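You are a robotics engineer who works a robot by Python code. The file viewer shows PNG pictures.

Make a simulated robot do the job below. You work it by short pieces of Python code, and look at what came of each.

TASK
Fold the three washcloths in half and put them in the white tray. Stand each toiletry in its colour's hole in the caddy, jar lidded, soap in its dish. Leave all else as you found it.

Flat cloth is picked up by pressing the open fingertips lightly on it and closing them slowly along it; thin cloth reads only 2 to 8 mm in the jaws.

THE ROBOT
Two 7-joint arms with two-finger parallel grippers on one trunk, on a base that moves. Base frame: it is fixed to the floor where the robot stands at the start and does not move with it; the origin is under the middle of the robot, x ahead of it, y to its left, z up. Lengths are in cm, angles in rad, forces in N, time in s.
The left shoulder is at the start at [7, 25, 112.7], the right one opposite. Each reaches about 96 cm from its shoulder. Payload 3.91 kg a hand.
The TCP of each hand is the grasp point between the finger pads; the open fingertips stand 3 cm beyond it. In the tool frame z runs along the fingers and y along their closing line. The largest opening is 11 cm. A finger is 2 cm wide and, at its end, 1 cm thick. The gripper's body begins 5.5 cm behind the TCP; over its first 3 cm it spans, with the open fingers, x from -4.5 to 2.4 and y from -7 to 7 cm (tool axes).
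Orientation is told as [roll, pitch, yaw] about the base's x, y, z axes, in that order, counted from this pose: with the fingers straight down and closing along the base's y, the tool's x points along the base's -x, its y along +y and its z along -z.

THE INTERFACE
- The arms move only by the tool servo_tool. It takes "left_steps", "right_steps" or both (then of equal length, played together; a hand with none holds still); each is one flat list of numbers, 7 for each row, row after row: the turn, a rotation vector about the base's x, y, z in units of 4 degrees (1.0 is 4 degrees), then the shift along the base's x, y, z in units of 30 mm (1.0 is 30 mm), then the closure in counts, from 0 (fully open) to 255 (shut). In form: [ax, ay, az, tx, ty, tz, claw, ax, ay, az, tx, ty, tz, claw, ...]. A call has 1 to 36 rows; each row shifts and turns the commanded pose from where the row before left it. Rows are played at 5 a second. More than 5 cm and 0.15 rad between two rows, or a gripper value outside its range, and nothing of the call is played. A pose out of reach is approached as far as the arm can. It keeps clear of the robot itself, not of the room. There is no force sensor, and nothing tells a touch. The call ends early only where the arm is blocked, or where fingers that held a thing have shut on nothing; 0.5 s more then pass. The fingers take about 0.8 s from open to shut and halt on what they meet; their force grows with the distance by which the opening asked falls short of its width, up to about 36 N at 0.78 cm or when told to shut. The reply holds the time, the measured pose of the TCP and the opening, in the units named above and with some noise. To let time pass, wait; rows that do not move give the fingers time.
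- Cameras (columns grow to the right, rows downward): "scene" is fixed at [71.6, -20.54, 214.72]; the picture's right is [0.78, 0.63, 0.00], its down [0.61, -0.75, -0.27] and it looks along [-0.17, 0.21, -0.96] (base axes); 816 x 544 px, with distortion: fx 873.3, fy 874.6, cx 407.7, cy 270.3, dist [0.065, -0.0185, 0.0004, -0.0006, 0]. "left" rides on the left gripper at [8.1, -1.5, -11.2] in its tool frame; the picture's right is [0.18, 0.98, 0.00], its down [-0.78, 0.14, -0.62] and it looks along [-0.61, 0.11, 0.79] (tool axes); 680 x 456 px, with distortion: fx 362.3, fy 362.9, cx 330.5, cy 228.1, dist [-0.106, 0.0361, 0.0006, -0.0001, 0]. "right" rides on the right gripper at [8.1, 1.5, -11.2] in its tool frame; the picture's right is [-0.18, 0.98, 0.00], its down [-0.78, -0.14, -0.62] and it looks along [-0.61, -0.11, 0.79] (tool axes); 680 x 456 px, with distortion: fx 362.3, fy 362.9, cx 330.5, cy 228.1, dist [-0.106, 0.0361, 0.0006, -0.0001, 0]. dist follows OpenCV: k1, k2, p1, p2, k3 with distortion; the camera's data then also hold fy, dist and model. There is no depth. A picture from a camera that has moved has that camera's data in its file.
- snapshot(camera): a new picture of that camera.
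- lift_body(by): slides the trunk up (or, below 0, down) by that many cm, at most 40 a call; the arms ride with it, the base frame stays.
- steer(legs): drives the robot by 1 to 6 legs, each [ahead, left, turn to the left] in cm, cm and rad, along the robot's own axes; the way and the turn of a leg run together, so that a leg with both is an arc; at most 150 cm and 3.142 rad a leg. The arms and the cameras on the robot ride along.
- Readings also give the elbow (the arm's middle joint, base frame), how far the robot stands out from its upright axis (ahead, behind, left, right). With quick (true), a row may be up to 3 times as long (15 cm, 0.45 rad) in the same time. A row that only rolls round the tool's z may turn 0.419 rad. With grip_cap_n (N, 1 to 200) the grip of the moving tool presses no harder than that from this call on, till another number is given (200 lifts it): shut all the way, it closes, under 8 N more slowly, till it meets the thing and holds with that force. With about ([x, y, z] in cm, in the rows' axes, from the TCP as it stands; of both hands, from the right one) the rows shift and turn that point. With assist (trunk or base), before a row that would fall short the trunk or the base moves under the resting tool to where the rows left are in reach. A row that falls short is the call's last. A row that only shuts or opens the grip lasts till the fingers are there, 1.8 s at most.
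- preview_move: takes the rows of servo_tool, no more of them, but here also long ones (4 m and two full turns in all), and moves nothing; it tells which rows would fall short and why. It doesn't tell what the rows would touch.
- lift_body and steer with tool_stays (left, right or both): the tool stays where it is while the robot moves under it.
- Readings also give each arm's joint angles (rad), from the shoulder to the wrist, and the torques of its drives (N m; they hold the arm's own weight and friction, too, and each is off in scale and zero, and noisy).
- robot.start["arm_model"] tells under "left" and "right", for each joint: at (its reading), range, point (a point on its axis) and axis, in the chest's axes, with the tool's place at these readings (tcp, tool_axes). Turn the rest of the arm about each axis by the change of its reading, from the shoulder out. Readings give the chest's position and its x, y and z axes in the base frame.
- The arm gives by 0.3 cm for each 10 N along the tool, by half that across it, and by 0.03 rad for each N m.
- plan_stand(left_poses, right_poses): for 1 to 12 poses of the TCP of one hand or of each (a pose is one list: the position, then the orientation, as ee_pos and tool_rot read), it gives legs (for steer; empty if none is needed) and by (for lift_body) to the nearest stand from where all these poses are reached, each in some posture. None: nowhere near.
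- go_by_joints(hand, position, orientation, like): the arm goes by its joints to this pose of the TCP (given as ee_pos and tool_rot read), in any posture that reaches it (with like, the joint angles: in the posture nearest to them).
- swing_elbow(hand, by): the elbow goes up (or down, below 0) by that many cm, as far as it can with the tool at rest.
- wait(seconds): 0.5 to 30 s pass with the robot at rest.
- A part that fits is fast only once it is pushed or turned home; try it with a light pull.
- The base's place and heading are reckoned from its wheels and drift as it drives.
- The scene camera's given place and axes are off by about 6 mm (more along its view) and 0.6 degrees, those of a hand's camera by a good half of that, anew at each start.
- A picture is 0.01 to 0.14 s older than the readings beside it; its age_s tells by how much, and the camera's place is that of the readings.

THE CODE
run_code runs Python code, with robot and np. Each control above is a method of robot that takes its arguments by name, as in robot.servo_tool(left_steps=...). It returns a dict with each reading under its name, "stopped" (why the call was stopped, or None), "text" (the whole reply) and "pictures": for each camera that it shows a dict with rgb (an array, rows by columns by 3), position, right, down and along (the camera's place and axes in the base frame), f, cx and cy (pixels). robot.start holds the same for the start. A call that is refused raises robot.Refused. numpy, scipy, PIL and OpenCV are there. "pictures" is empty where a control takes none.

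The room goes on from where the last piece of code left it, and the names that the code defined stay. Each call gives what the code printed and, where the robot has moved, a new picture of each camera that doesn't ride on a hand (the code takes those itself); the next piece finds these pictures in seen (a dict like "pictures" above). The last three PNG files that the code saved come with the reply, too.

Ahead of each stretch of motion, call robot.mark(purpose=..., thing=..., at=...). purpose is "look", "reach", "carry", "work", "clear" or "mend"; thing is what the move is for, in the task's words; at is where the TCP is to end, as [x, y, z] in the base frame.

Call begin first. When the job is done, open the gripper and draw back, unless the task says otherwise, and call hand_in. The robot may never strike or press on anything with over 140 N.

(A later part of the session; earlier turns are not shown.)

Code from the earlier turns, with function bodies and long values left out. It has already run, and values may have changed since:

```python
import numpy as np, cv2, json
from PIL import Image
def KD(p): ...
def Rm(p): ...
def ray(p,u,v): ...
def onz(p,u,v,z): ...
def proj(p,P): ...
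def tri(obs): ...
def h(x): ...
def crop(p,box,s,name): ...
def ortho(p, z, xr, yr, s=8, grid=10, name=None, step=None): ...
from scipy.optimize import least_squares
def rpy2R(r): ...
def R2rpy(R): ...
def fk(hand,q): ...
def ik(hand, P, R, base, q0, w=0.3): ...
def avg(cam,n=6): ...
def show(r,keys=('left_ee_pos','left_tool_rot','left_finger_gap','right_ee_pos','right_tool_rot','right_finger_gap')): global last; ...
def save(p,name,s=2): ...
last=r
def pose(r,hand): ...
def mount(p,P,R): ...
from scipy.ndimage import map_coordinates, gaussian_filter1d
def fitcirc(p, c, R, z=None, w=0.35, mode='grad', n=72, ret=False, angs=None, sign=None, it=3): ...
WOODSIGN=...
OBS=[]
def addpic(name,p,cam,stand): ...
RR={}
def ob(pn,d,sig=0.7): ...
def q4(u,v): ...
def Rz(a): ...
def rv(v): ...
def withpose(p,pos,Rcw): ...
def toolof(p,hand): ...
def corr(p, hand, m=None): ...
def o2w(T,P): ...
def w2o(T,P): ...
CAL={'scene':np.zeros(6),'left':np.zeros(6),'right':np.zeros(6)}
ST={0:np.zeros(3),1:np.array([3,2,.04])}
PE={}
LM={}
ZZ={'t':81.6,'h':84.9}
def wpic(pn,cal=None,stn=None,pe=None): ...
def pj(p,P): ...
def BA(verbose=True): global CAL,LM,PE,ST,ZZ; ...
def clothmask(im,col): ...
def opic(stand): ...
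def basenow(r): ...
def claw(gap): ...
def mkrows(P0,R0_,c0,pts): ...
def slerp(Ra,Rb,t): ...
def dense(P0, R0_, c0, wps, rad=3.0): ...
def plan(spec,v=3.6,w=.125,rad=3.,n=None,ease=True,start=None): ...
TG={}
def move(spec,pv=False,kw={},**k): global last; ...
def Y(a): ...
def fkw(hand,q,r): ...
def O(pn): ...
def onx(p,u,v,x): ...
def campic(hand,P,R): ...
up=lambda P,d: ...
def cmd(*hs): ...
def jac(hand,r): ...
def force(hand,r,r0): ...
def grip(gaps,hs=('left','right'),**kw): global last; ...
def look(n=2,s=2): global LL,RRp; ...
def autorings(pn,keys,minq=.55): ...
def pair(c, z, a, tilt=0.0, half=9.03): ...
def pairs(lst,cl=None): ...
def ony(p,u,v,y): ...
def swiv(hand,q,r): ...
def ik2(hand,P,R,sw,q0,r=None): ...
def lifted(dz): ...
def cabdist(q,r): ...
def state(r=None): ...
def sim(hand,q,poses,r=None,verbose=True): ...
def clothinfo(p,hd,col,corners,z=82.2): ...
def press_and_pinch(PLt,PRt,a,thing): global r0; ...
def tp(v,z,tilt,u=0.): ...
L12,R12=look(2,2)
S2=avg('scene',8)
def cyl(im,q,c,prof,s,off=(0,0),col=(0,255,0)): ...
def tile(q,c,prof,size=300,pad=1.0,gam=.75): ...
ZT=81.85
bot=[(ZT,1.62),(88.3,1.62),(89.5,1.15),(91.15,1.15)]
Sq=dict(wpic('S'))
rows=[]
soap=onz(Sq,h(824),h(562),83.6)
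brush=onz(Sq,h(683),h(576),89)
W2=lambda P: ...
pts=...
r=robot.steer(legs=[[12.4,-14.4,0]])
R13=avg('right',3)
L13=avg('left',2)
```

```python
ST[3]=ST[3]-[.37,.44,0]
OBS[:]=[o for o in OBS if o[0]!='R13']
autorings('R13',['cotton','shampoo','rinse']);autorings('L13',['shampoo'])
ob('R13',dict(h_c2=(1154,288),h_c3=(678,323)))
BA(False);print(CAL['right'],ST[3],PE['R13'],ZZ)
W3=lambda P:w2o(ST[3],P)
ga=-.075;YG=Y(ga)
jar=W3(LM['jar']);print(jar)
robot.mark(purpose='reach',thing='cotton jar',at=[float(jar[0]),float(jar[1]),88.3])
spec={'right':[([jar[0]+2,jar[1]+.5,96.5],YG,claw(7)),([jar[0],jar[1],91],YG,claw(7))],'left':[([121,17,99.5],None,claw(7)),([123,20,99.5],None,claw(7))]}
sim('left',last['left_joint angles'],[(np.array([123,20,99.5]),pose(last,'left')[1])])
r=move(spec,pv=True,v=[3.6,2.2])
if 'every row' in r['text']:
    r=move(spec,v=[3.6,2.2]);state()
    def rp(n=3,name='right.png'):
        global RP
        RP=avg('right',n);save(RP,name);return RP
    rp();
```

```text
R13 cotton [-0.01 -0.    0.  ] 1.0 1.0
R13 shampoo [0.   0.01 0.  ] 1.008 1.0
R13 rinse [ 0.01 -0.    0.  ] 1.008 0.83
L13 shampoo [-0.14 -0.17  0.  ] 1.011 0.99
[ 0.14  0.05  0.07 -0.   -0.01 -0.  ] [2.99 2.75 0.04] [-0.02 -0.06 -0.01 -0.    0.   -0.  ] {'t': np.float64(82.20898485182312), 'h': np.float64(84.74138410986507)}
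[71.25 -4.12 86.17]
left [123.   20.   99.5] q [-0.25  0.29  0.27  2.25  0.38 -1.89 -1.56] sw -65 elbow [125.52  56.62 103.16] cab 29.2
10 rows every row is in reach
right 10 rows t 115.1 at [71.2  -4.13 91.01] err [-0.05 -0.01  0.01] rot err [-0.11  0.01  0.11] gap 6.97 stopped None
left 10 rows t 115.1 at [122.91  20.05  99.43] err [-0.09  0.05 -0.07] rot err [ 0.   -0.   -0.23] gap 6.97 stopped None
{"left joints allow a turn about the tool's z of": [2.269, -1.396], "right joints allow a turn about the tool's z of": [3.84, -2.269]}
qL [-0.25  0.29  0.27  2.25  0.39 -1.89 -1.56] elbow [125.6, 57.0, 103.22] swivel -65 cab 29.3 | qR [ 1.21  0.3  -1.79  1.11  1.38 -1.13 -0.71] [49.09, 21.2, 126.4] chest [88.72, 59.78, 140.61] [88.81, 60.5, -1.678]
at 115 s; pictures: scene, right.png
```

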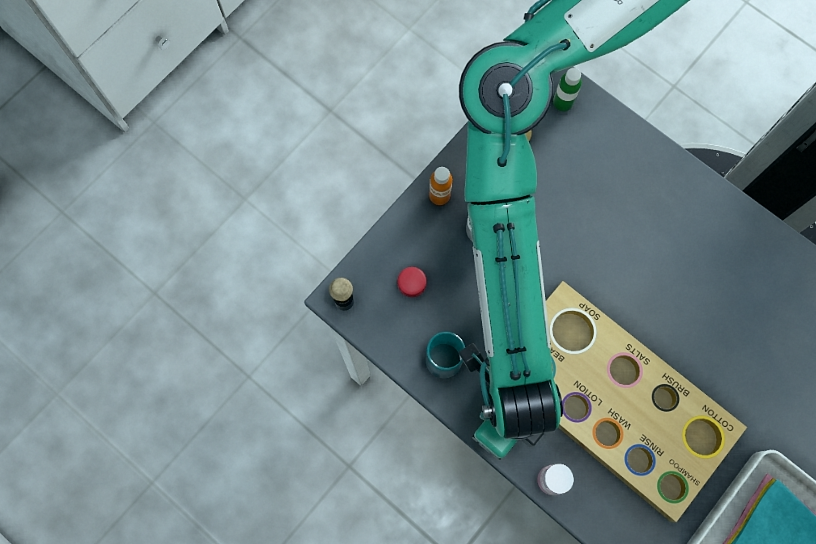

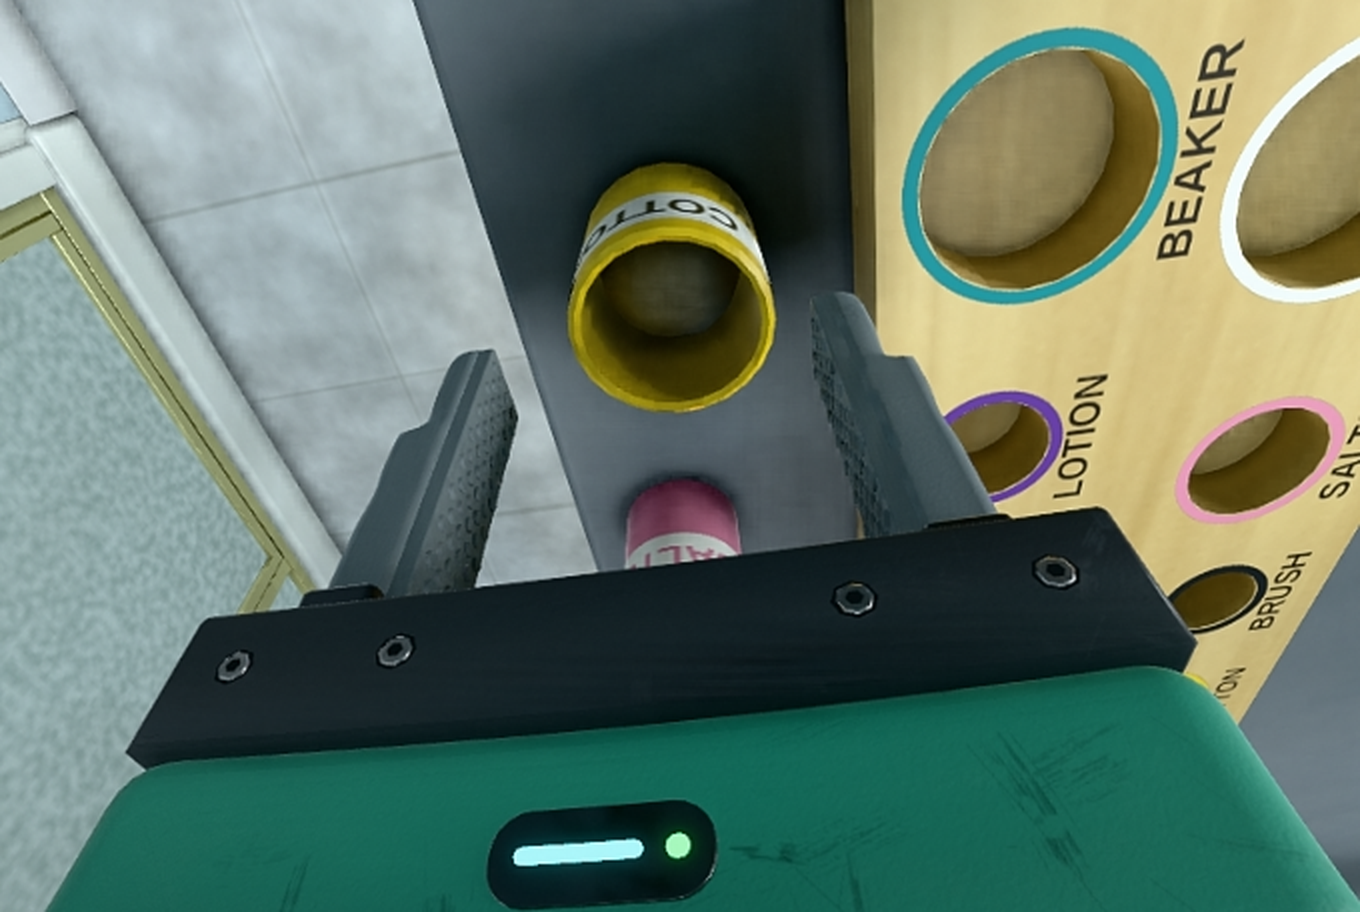

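```python
def sil(q,c,R,z0,z1,parts,n=25):
    # points on the visible outline of an upright cylinder, and points just outside of them
    v=q['position'][:2]-np.array(c[:2]);D=np.linalg.norm(v);a0=np.arctan2(v[1],v[0]);b=np.arccos(min(R/D,.999));A=[];Z=[]
    for p in parts:
        if p[0]=='bot':  f=p[1] if len(p)>1 else .95;A+=list(a0+np.linspace(-b*f,b*f,n));Z+=[z0]*n
        if p[0]=='far':  f=p[1] if len(p)>1 else .95;A+=list(a0+np.pi+np.linspace(-1,1,n)*(np.pi-b)*f);Z+=[z1]*n
        if p[0]=='top':  A+=list(np.linspace(0,2*np.pi,2*n,endpoint=False));Z+=[z1]*2*n
        if p[0]=='side':
            for sg in(-1,1):A+=[a0+sg*b]*(n//2);Z+=list(z0+np.linspace(p[1],p[2],n//2))
    A=np.array(A);Z=np.array(Z);d=np.c_[np.cos(A),np.sin(A),0*A];P=np.c_[np.full(len(A),c[0]),np.full(len(A),c[1]),Z]+R*d
    ray_=P-q['position'];isside=np.concatenate([[p[0]=='side']*({'side':2*(n//2),'top':2*n}.get(p[0],n)) for p in parts])
    T=np.where(isside[:,None],[0,0,1.],np.c_[-d[:,1],d[:,0],0*A]);uv=pj(q,P);t=pj(q,P+.01*T)-uv;N=np.c_[t[:,1],-t[:,0]];N/=np.linalg.norm(N,axis=1)[:,None]
    N*=np.sign(((pj(q,P+.01*d)-uv)*N).sum(1))[:,None]
    return uv,N
def fitcyl(q,c,R,z0,z1,parts,free='xyR',ws=(7,4,2.5,2),sign=None,name=None,prior=None):
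    lab=cv2.cvtColor(q['rgb'].astype('f4')/255,cv2.COLOR_RGB2LAB).astype(float);x=dict(x=c[0],y=c[1],R=R,b=z0,t=z1)
    for w in ws:
        uv,N=sil(q,(x['x'],x['y']),x['R'],x['b'],x['t'],parts);tt=np.arange(-w-2,w+2.01,.2);G=uv[:,None]+tt[None,:,None]*N[:,None]
        pr=np.stack([map_coordinates(lab[...,j],[G[...,1],G[...,0]],order=1,mode='nearest') for j in range(3)],-1)
        g=gaussian_filter1d(pr,3,axis=1,order=1);S_=np.linalg.norm(g,axis=-1) if sign is None else g@np.array(sign,float)
        S_[:,np.abs(tt)>w]=-1;i=S_.argmax(1);sc=S_.max(1);ok=(np.abs(tt[i])<w-.15)&(sc>.25*np.median(sc));E=G[np.arange(len(i)),i]
        def f(v):
            y=dict(x);y.update(zip(free,v));u2,N2=sil(q,(y['x'],y['y']),y['R'],y['b'],y['t'],parts);r_=((E-u2)*N2).sum(1)[ok]
            return r_
        s_=least_squares(f,[x[k] for k in free],loss='cauchy',f_scale=.5);x.update(zip(free,s_.x))
    print('fit',{k:round(float(v),3) for k,v in x.items()},'inliers',int((np.abs(s_.fun)<.7).sum()),'/',len(ok),'rms',round(float(np.median(np.abs(s_.fun))),2))
    if name:
        uv,N=sil(q,(x['x'],x['y']),x['R'],x['b'],x['t'],parts);lo=uv.min(0)-30;hi=uv.max(0)+30;w=max(hi-lo);s=800/w;off=(lo+hi)/2-w/2
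        M=np.array([[s,0,(.5-off[0])*s-.5],[0,s,(.5-off[1])*s-.5]]);im=cv2.warpAffine(q['rgb'],M,(800,800),flags=cv2.INTER_CUBIC);im=np.clip(255*(im/255.)**.7,0,255).astype('u1')
        for u,v in (uv-off+.5)*s-.5:cv2.circle(im,(int(u*16),int(v*16)),26,(255,0,0),-1,cv2.LINE_AA,4)
        Image.fromarray(im).save(name)
    return x
def ring(q,k,c=None,z=84.74,w=.4,angs=None):
    c=W3(LM['h_'+k]) if c is None else c
    cc,R,s_=fitcirc(q,[c[0],c[1],z],RR[k]*1.008,sign=WOODSIGN[k],w=w,angs=angs);print('ring',k,cc,'moved',(cc-[c[0],c[1],z])[:2],'R',round(R,3),'ratio',round(R/RR[k],4),'inl',round(s_,2));return cc,R
q=corr(RP,'right');addpic('R14',RP,'right',3)
ring(q,'beaker');ring(q,'salts')
x=fitcyl(q,jar,2.48,81.87,86.3,[('bot',),('far',),('side',.3,1.4)],free='xyRt',name='a.png')
print(toolof(RP,'right')[0],last['right_ee_pos'])
for k in('cotton','shampoo','rinse'):
    qq=O('R13');cc,R=ring(qq,k);print('  inner',fitcirc(qq,cc,R-.4,sign=-np.array(WOODSIGN[k]),w=.2)[1:])
```

```text
ring beaker [70.33  5.46 84.74] moved [-0.04 -0.02] R 3.325 ratio 0.9993 inl 1.0
ring salts [81.44 13.31 84.74] moved [-0.08 -0.03] R 2.635 ratio 0.9967 inl 1.0
fit {'x': 71.078, 'y': -3.89, 'R': 2.463, 'b': 81.87, 't': 86.689} inliers 74 / 74 rms 0.15
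[71.2  -4.27 90.94] [71.2, -4.13, 91.01]
ring cotton [96.   11.89 84.74] moved [0.05 0.07] R 3.046 ratio 0.9997 inl 1.0
  inner (np.float64(2.6495239659742316), 1.0)
ring shampoo [96.12  3.16 84.74] moved [0.05 0.08] R 2.241 ratio 1.0083 inl 1.0
  inner (np.float64(1.8952253054234234), 0.8333333333333334)
ring rinse [90.35  3.61 84.74] moved [0.05 0.08] R 2.237 ratio 1.009 inl 0.83
  inner (np.float64(1.8698495928288696), 0.9861111111111112)
at 115 s; pictures: a.png
```

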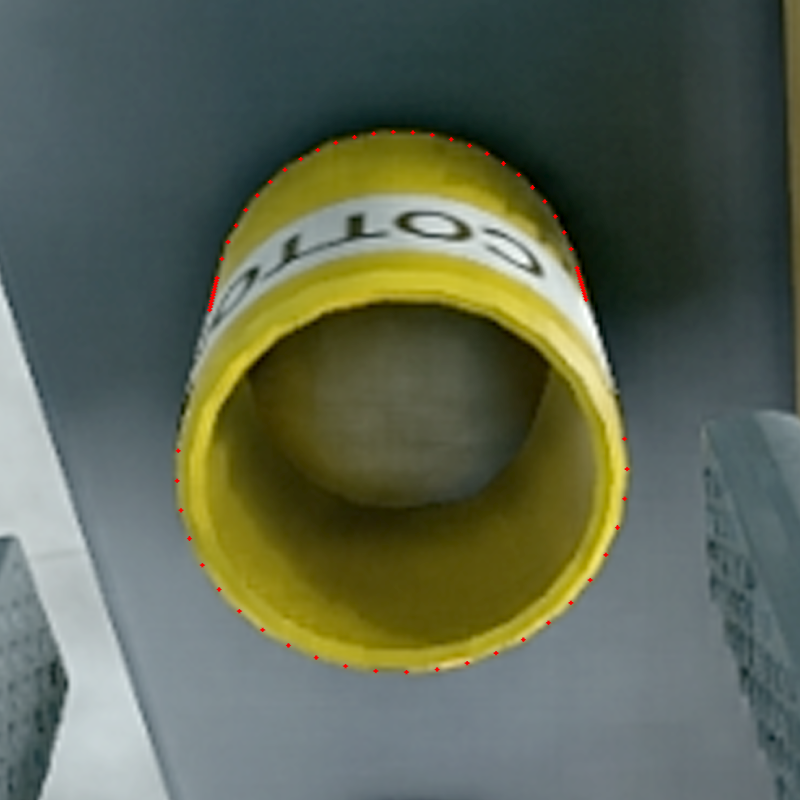

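```python
ZT=81.85;ZC=84.74
def told(X,p=None):   # told TCP that brings the fingers to X as the last right picture sees it
    return np.array(X,float)+np.array([0.,.13,.07])
print(np.array(last['right_ee_pos'])-toolof(RP,'right')[0])
def pick(c,ztcp,gap0,thing,cap=20,v=1.8):
    global HELD
    P=told([c[0],c[1],ztcp]);P0=pose(last,'right')[0]
    r=move({'right':[([P[0],P[1],P0[2]-.45*(P0[2]-P[2])],YG,claw(gap0)),(P,YG,claw(gap0))]},v=v,rad=1.5)
    r=grip([0],hs=('right',),grip_cap_n=cap)
    p=rp(3);HELD=dict(d=toolof(p,'right')[0][2]-ZT,p=p,gap=r['right_finger_gap']);print('held',HELD['d'],'tcp',toolof(p,'right')[0]);return r
def carry(hole,ztravel,gapz=.8,via=None,off=(0,0),v=3.4):
    P0=TG['right'][0];H=told([hole[0]-off[0],hole[1]-off[1],hole[2]+gapz+HELD['d']])
    w=[([P0[0],P0[1],ztravel],YG,None)]+[(np.array(x,float),YG,None) for x in(via or [])]+[([H[0],H[1],max(ztravel if not via else via[-1][2],H[2]+2.5)],YG,None),(H,YG,None)]
    vs=[2.4]+[v]*(len(w)-2)+[1.8]
    r=move({'right':w},pv=True,v=vs,rad=3,start=cmd('right'))
    if 'every row' in r['text']: r=move({'right':w},v=vs,rad=3,start=cmd('right'));rp(3)
    return r
robot.mark(purpose='reach',thing='cotton jar',at=[71.1,-3.8,88])
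r=pick((x['x'],x['y']),88.0,7,'jar')
q=corr(HELD['p'],'right');P=toolof(HELD['p'],'right')[0]
xj=fitcyl(q,(x['x'],x['y']),2.46,ZT,86.67,[('bot',),('side',.3,1.4)],free='xyR',name='a.png');off=np.array([xj['x'],xj['y']])-P[:2];print('off',off)
if 4.4<HELD['gap']<5.1 and np.linalg.norm(off)<.4:
    hole=W3(LM['h_cotton'])+[.05,.07,0]
    robot.mark(purpose='carry',thing='cotton jar',at=[float(hole[0]),float(hole[1]),88.4])
    r=carry(hole,94.5,off=off)
```

```text
[0.   0.14 0.07]
right 3 rows t 116.2 at [71.06 -3.79 88.09] err [-0.02 -0.03  0.02] rot err [-0.11  0.01  0.11] gap 6.97 stopped None
{"right joints allow a turn about the tool's z of": [3.84, -2.269]}
right t 117.3 at [71.06, -3.75, 88.1] gap 4.83 stopped None
held 6.185360469052625 tcp [71.05 -3.89 88.04]
fit {'x': 71.012, 'y': -3.879, 'R': 2.457, 'b': 81.85, 't': 86.67} inliers 49 / 49 rms 0.18
off [-0.04  0.01]
14 rows every row is in reach
right 14 rows t 120.4 at [96.06 12.04 91.78] err [ 0.02  0.03 -0.02] rot err [ 0.3   0.21 -0.29] gap 4.81 stopped None
{"right joints allow a turn about the tool's z of": [3.665, -2.967]}
at 120 s; pictures: scene, a.png, right.png
```

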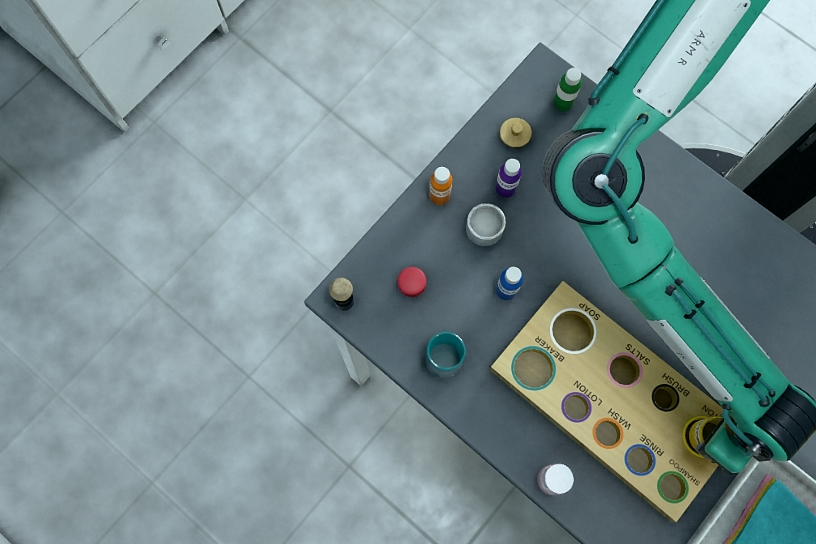

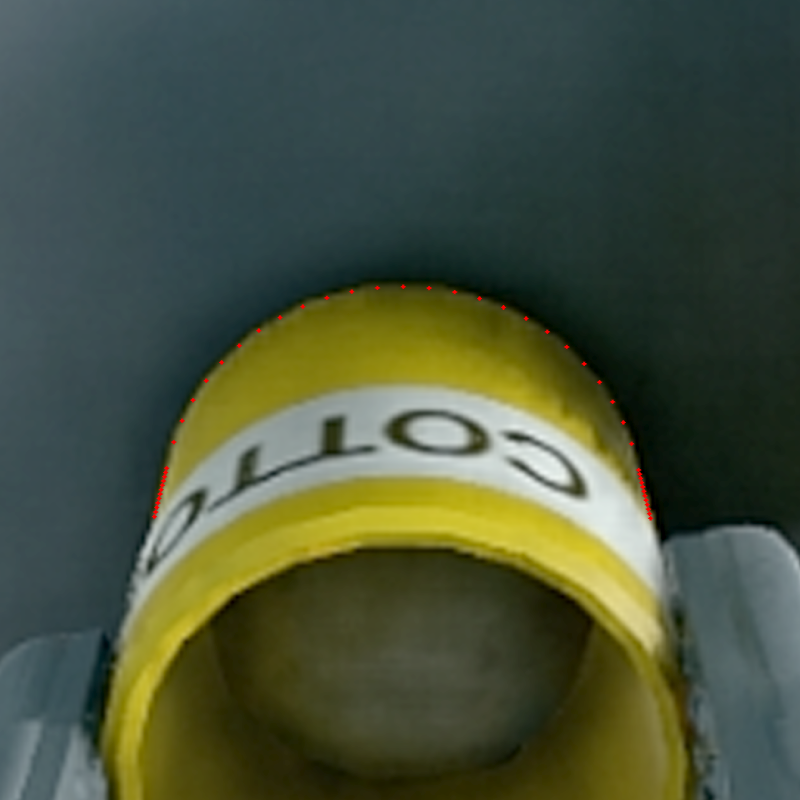

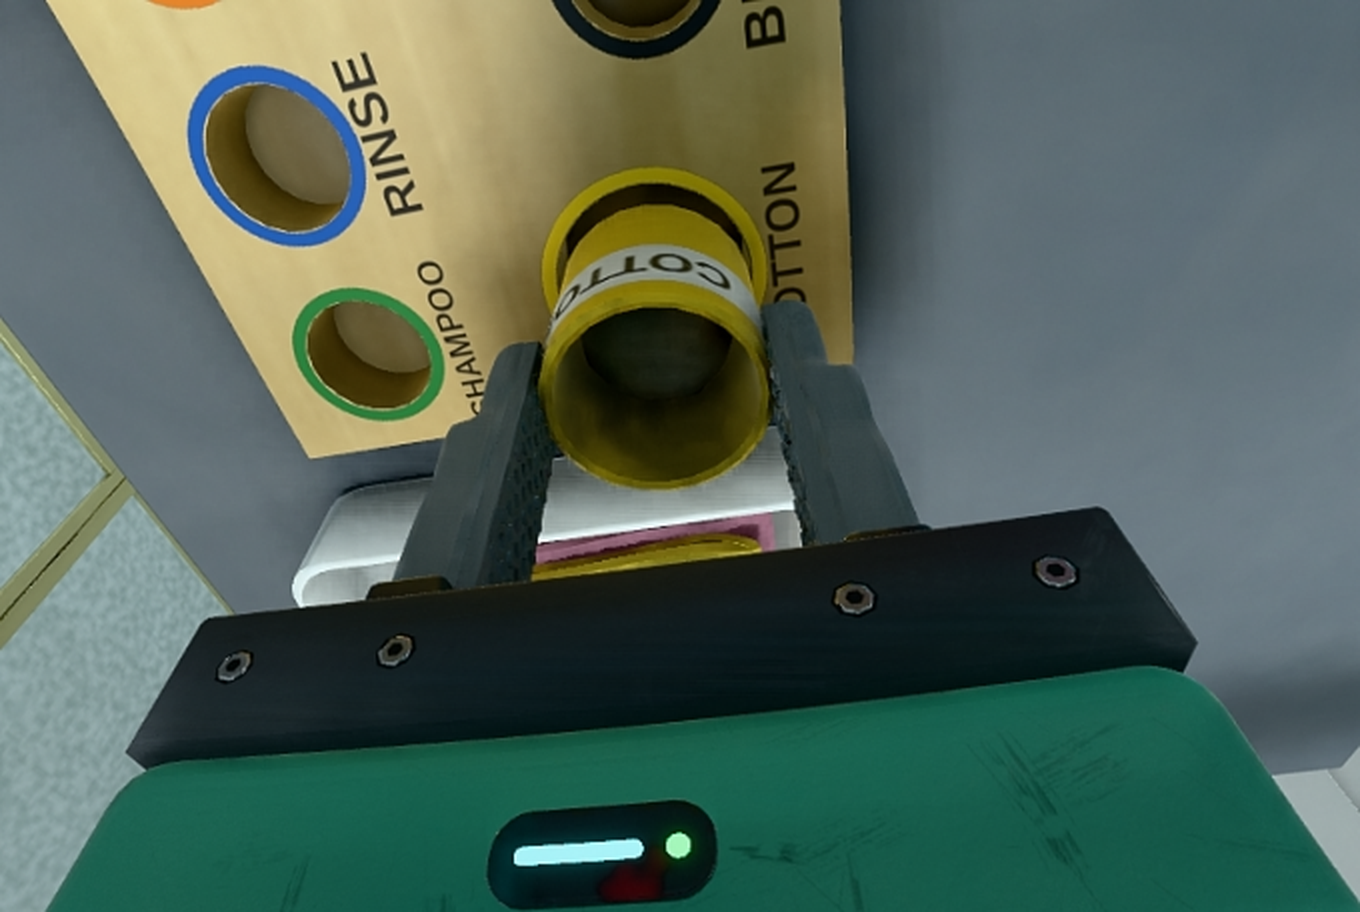

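```python
def align(k,R,others=(),top=None,side=(.3,1.4),span=1.45,sign=None,free='xyR'):
    q=corr(RP,'right');P=toolof(RP,'right')[0];zb=P[2]-HELD['d'];c=W3(LM['h_'+k])
    for o in others: ring(q,o)
    v=q['position'][:2]-c[:2];a0=np.arctan2(v[1],v[0])
    cc,Rr=ring(q,k,angs=a0+np.linspace(-span,span,50),w=.3)
    ci,Ri,s_=fitcirc(q,cc,Rr-.385,sign=None,w=.12,angs=a0+np.linspace(-1.2,1.2,40));print('  inner',ci,round(Ri,3),s_)
    x=fitcyl(q,P[:2]+HELD.get('off',0),R,zb,zb+3,[('bot',),('side',)+tuple(side)],free=free,ws=(3,2,2),name='a.png',sign=sign)
    d=cc[:2]-[x['x'],x['y']];print('object off tool',np.array([x['x'],x['y']])-P[:2],'bottom z',round(zb,2),'-> shift',d);return d
HELD['off']=off
d=align('cotton',2.46,('rinse','shampoo'),side=(.2,.9))
q=corr(RP,'right')
for k in('rinse','shampoo'):
    c=ring(q,k)[0];v=q['position'][:2]-c[:2];a0=np.arctan2(v[1],v[0])
    print(fitcyl(q,c,1.86,ZC,82.2,[('far',.4)],free='t',ws=(5,3)))
```

```text
ring rinse [90.26  3.71 84.74] moved [-0.04  0.18] R 2.215 ratio 0.9991 inl 1.0
ring shampoo [95.99  3.25 84.74] moved [-0.09  0.17] R 2.22 ratio 0.9992 inl 1.0
ring cotton [95.9  11.9  84.74] moved [-0.06  0.08] R 3.037 ratio 0.9965 inl 0.9
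  inner [95.88 11.9  84.74] 2.615 0.975
fit {'x': 95.972, 'y': 11.941, 'R': 2.437, 'b': 85.545, 't': 88.545} inliers 46 / 49 rms 0.03
object off tool [-0.09  0.02] bottom z 85.54 -> shift [-0.08 -0.04]
ring rinse [90.26  3.71 84.74] moved [-0.04  0.18] R 2.215 ratio 0.9991 inl 1.0
fit {'x': 90.264, 'y': 3.709, 'R': 1.86, 'b': 84.74, 't': 82.444} inliers 25 / 25 rms 0.15
{'x': np.float64(90.26411836264877), 'y': np.float64(3.7085531212515654), 'R': 1.86, 'b': 84.74, 't': np.float64(82.4442423238499)}
ring shampoo [95.99  3.25 84.74] moved [-0.09  0.17] R 2.22 ratio 0.9992 inl 1.0
fit {'x': 95.991, 'y': 3.251, 'R': 1.86, 'b': 84.74, 't': 82.48} inliers 25 / 25 rms 0.03
{'x': np.float64(95.99050092620466), 'y': np.float64(3.2514707647099517), 'R': 1.86, 'b': 84.74, 't': np.float64(82.47989057352333)}
at 120 s; pictures: a.png
```

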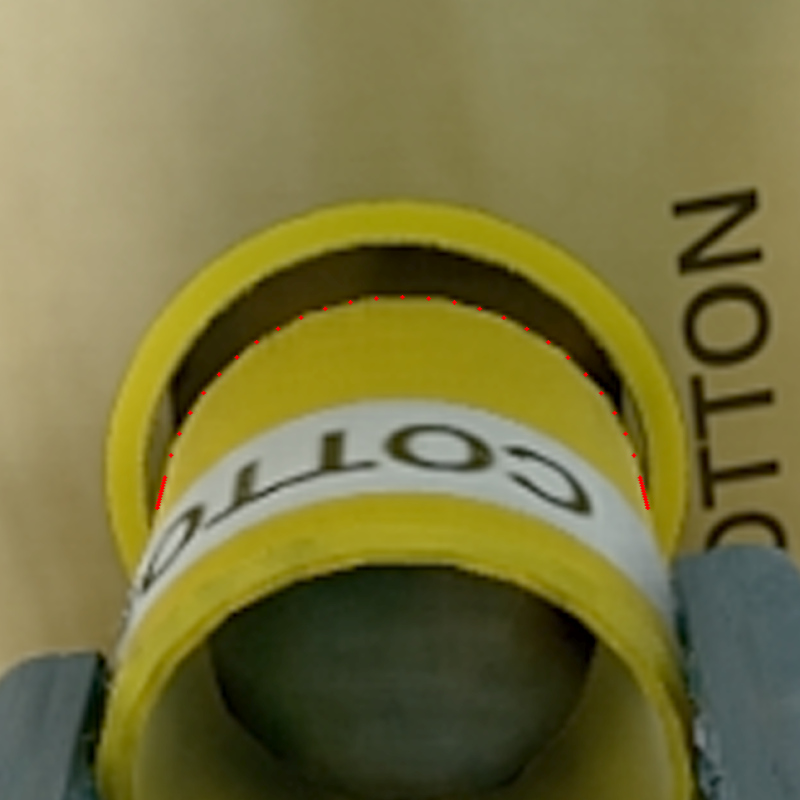

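```python
ZF=82.45
def insert(d,zseat=None,zmouth=None,touch=.08,fmax=6):
    r0=last;P=TG['right'][0]+[d[0],d[1],0];zb=toolof(RP,'right')[0][2]-HELD['d'];zmouth=ZC if zmouth is None else zmouth;zseat=ZF if zseat is None else zseat
    z1=P[2]-(zb-(zmouth-.4));z2=P[2]-(zb-zseat)-touch
    r=move({'right':[(up(P,-.3*(zb-zmouth)),YG),([P[0],P[1],z1],YG)]},v=.6,rad=0,n=3,start=cmd('right'));f=force('right',r,r0);print('mouth force',f)
    if f[2]>fmax or r['right_ee_pos'][2]-z1>.2: rp(2);return False
    r=move({'right':[([P[0],P[1],z2],YG)]},v=.9,start=cmd('right'));f=force('right',r,r0);print('seat force',f)
    return r['right_ee_pos'][2]-z2<.4
def release(gap):
    return grip([gap],hs=('right',))
ok=insert(d);print(ok)
if ok:
    robot.mark(purpose='clear',thing='cotton jar',at=[96,12,93]);release(6.0)
rp(2);
```

```text
right 3 rows t 121.4 at [95.99 11.92 90.88] err [ 0.02 -0.05  0.29] rot err [-0.11  0.12 -0.4 ] gap 4.78 stopped None
{"right joints allow a turn about the tool's z of": [3.665, -2.967]}
mouth force [-4.03 -0.02 11.23]
False
at 121 s; pictures: scene, right.png
```

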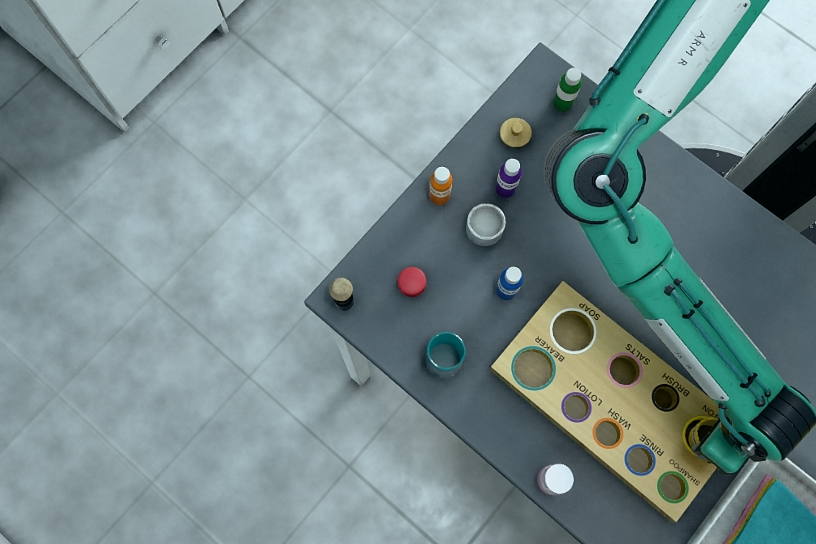

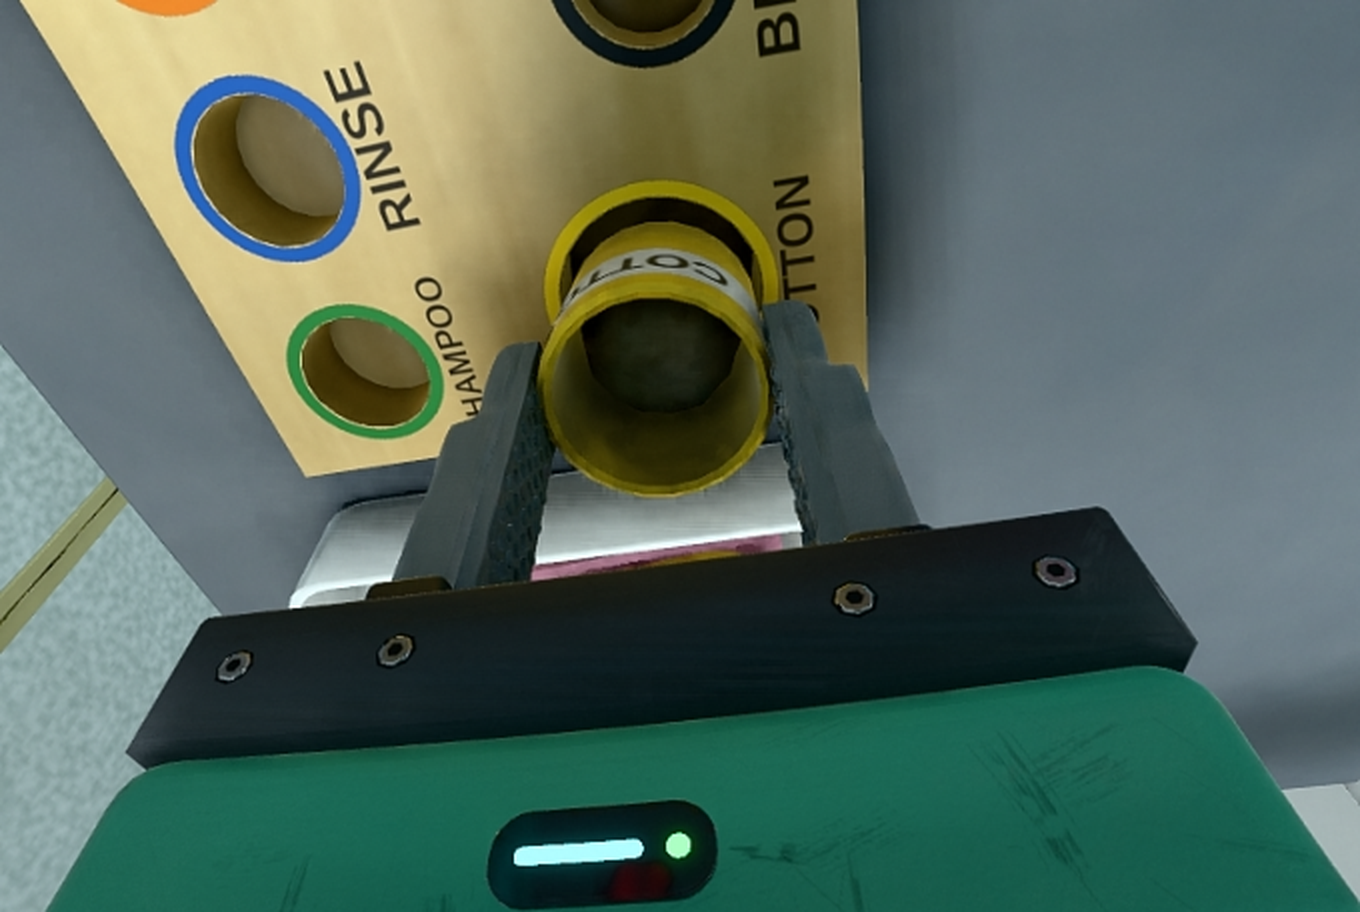

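```python
q=corr(RP,'right');P,Rt=toolof(RP,'right');print(P)
for k in('rinse','shampoo'):ring(q,k)
c=W3(LM['h_cotton']);v=q['position'][:2]-c[:2];a0=np.arctan2(v[1],v[0])
cc,Rr=ring(q,'cotton',angs=a0+np.linspace(-1.4,1.4,50),w=.3)
def tiltpic(q,piv,th,ph=0):
    # the camera as seen from a frame turned with the object (th about tool y, ph about tool x)
    T=rv(th*np.array([-np.sin(ga),np.cos(ga),0]))@rv(ph*np.array([np.cos(ga),np.sin(ga),0]))
    return withpose(q,piv+T.T@(q['position']-piv),T.T@Rm(q).T),T
def fittilt(q,piv,c,R,z0,H,parts,ths,name=None):
    for th in ths:
        q2,T=tiltpic(q,piv,np.radians(th));x=fitcyl(q2,c,R,z0,z0+H,parts,free='xybt',ws=(5,3,2));print('   tilt',th,'H',round(x['t']-x['b'],2))
        B=lambda dx:piv+T@(np.array([x['x']+dx,x['y'],x['b']])-piv);print('   near',B(-R),'far',B(R),'top',piv+T@(np.array([x['x'],x['y'],x['t']])-piv))
zb=P[2]-HELD['d'];piv=np.array([P[0],P[1],zb+4.0])
fittilt(q,piv,P[:2]+[-.06,.02],2.455,zb,4.82,[('bot',.8),('far',.6),('side',.2,.8)],(-4,-6,-8))
crop(RP,(260,80,400,260),6,'a.png')
```

```text
[95.98 11.79 90.83]
ring rinse [90.28  3.68 84.74] moved [-0.03  0.15] R 2.222 ratio 1.0023 inl 1.0
ring shampoo [96.02  3.23 84.74] moved [-0.06  0.14] R 2.226 ratio 1.0016 inl 1.0
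ring cotton [95.92 11.9  84.74] moved [-0.03  0.08] R 3.039 ratio 0.9972 inl 0.92
fit {'x': 96.109, 'y': 11.806, 'R': 2.455, 'b': 84.75, 't': 89.404} inliers 67 / 74 rms 0.21
   tilt -4 H 4.65
   near [93.93 11.79 84.6 ] far [98.83 11.79 84.94] top [96.06 11.81 89.41]
fit {'x': 96.012, 'y': 11.818, 'R': 2.455, 'b': 84.68, 't': 89.474} inliers 70 / 74 rms 0.2
   tilt -6 H 4.79
   near [93.98 11.79 84.45] far [98.87 11.79 84.96] top [95.93 11.82 89.47]
fit {'x': 95.894, 'y': 11.83, 'R': 2.455, 'b': 84.653, 't': 89.615} inliers 70 / 74 rms 0.1
   tilt -8 H 4.96
   near [94.02 11.79 84.34] far [98.88 11.79 85.02] top [95.76 11.84 89.59]
at 121 s; pictures: a.png
```

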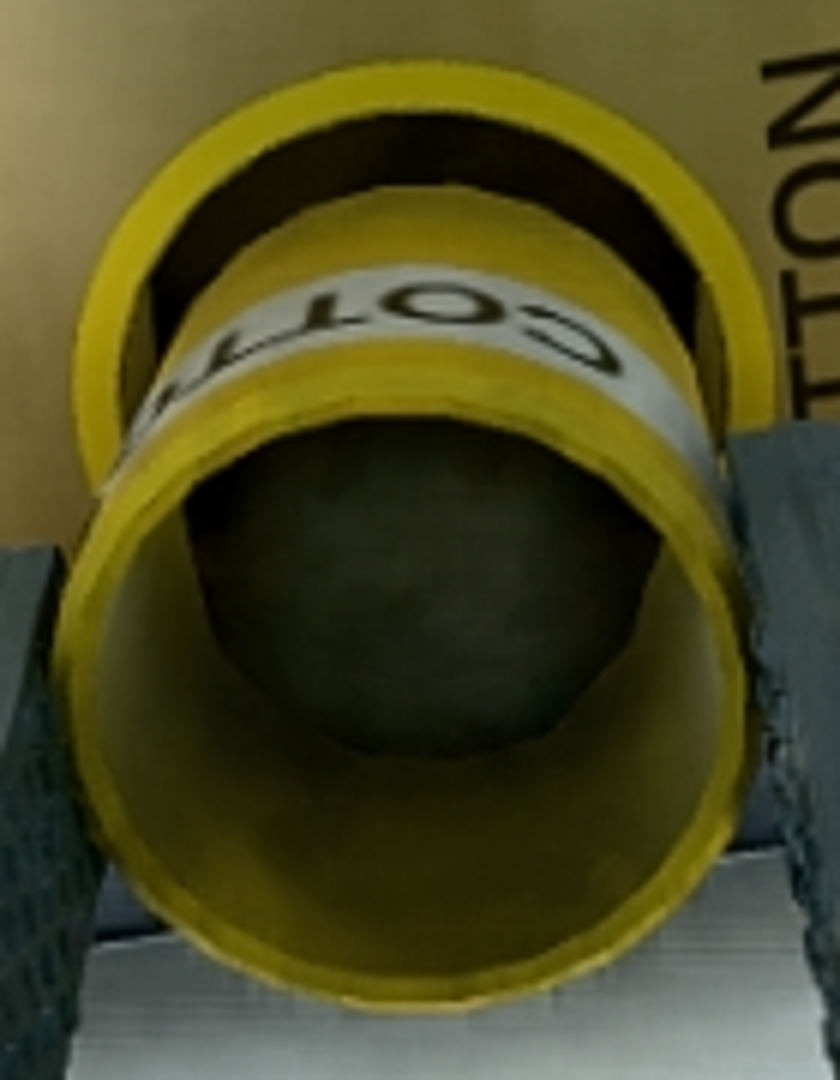

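```python
robot.mark(purpose='mend',thing='cotton jar',at=[96.1,12,88.7])
EYg=np.array([-np.sin(ga),np.cos(ga),0]);EXg=np.array([np.cos(ga),np.sin(ga),0])
YT=rv(np.radians(6.3)*EYg)@YG
r=move({'right':[([96.0,11.98,91.4],YG),([96.13,12.0,91.27],YT)]},v=.5,w=.05,rad=0,start=cmd('right'));rp(3)
q=corr(RP,'right');P,Rt=toolof(RP,'right');print(P)
for k in('rinse','shampoo'):ring(q,k)
cc,Rr=ring(q,'cotton',angs=a0+np.linspace(-1.4,1.4,50),w=.3)
zb=P[2]-6.14;piv=np.array([P[0],P[1],zb+4.0])
fittilt(q,piv,P[:2]+[-.22,.02],2.455,zb,4.82,[('bot',.8),('far',.6),('side',.2,.8)],(-2,0,2))
crop(RP,(260,80,400,260),6,'a.png')
```

```text
right 6 rows t 122.8 at [96.24 12.08 91.3 ] err [0.11 0.08 0.03] rot err [ 0.25  0.21 -0.43] gap 4.76 stopped None
{"right joints allow a turn about the tool's z of": [3.491, -2.967]}
[96.22 11.93 91.23]
ring rinse [90.23  3.67 84.74] moved [-0.07  0.14] R 2.229 ratio 1.0053 inl 1.0
ring shampoo [95.99  3.22 84.74] moved [-0.09  0.14] R 2.23 ratio 1.0036 inl 1.0
ring cotton [95.89 11.91 84.74] moved [-0.06  0.1 ] R 3.05 ratio 1.0008 inl 0.92
fit {'x': 95.936, 'y': 11.981, 'R': 2.455, 'b': 85.072, 't': 90.026} inliers 71 / 74 rms 0.03
   tilt -2 H 4.95
   near [93.62 11.97 84.98] far [98.53 11.97 85.15] top [95.9  11.98 90.02]
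fit {'x': 96.048, 'y': 11.967, 'R': 2.455, 'b': 85.091, 't': 89.895} inliers 71 / 74 rms 0.2
   tilt 0 H 4.8
   near [93.59 11.97 85.09] far [98.5  11.97 85.09] top [96.05 11.97 89.9 ]
fit {'x': 95.707, 'y': 11.941, 'R': 2.455, 'b': 85.189, 't': 90.382} inliers 57 / 74 rms 0.27
   tilt 2 H 5.19
   near [93.12 11.95 85.29] far [98.02 11.95 85.12] top [95.75 11.94 90.4 ]
at 123 s; pictures: scene, right.png, a.png
```

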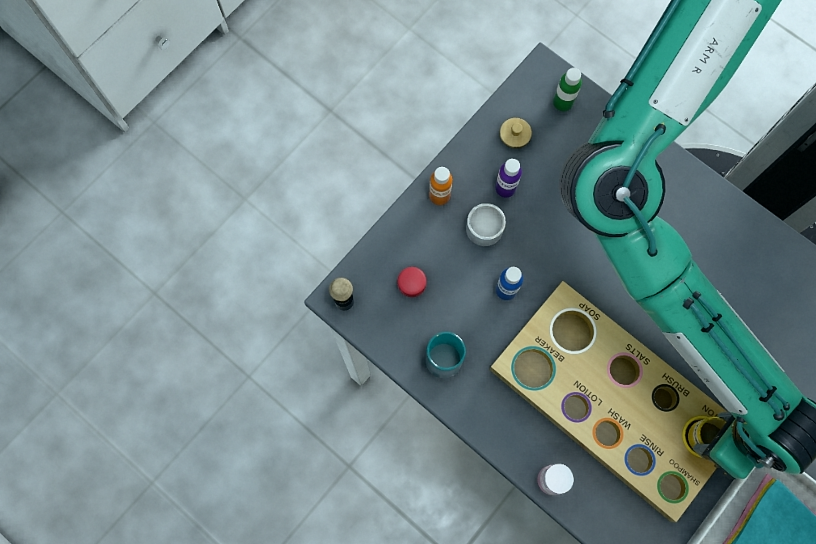

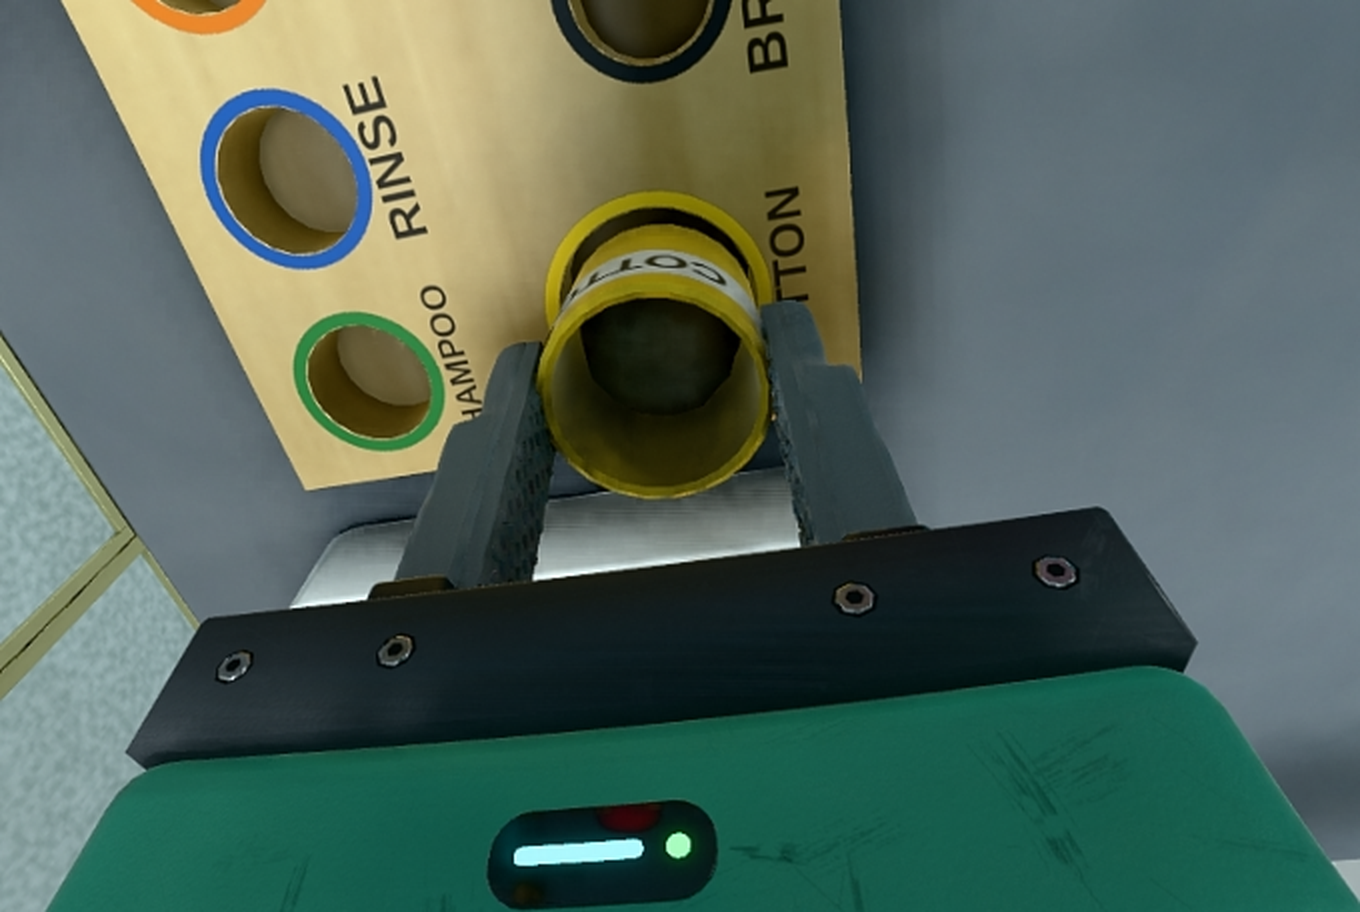

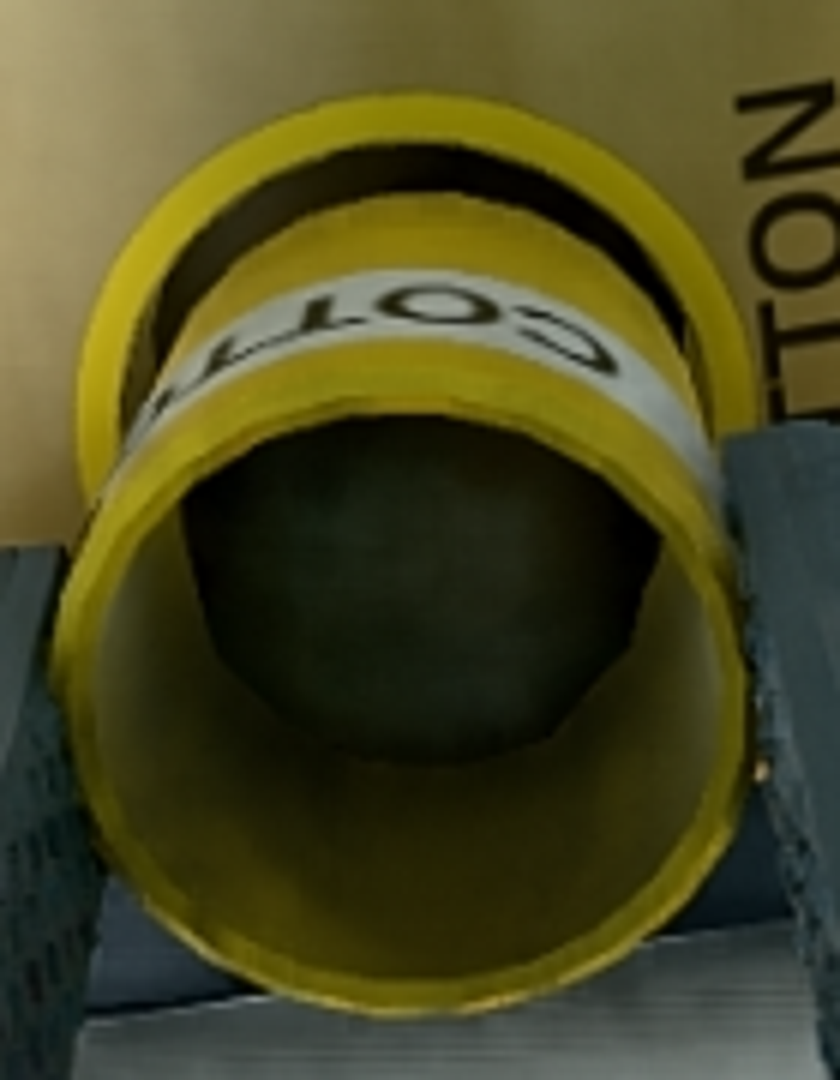

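```python
def nudge(d,dz,n=2):
    P=TG['right'][0]+[d[0],d[1],dz]
    return move({'right':[(P,TG['right'][1])]},n=n,ease=False,start=cmd('right'))
r=nudge([-.13,-.03],-.18);rp(3)
q=corr(RP,'right');P,Rt=toolof(RP,'right');print(P)
cc,Rr=ring(q,'cotton',angs=a0+np.linspace(-1.4,1.4,50),w=.3)
zb=P[2]-6.14;piv=np.array([P[0],P[1],zb+4.0])
fittilt(q,piv,P[:2]+[-.17,.04],2.455,zb,4.82,[('bot',.8),('far',.6),('side',.2,.8)],(0,))
crop(RP,(260,80,400,260),6,'a.png')
```

```text
right 2 rows t 123.5 at [96.1  12.02 91.08] err [ 0.1   0.05 -0.01] rot err [ 0.24  0.1  -0.43] gap 4.76 stopped None
{"right joints allow a turn about the tool's z of": [3.491, -2.967]}
[96.11 11.88 91.01]
ring cotton [95.93 11.89 84.74] moved [-0.03  0.08] R 3.054 ratio 1.0023 inl 0.9
fit {'x': 95.974, 'y': 11.908, 'R': 2.455, 'b': 83.656, 't': 89.617} inliers 62 / 74 rms 0.24
   tilt 0 H 5.96
   near [93.52 11.91 83.66] far [98.43 11.91 83.66] top [95.97 11.91 89.62]
at 124 s; pictures: scene, right.png, a.png
```

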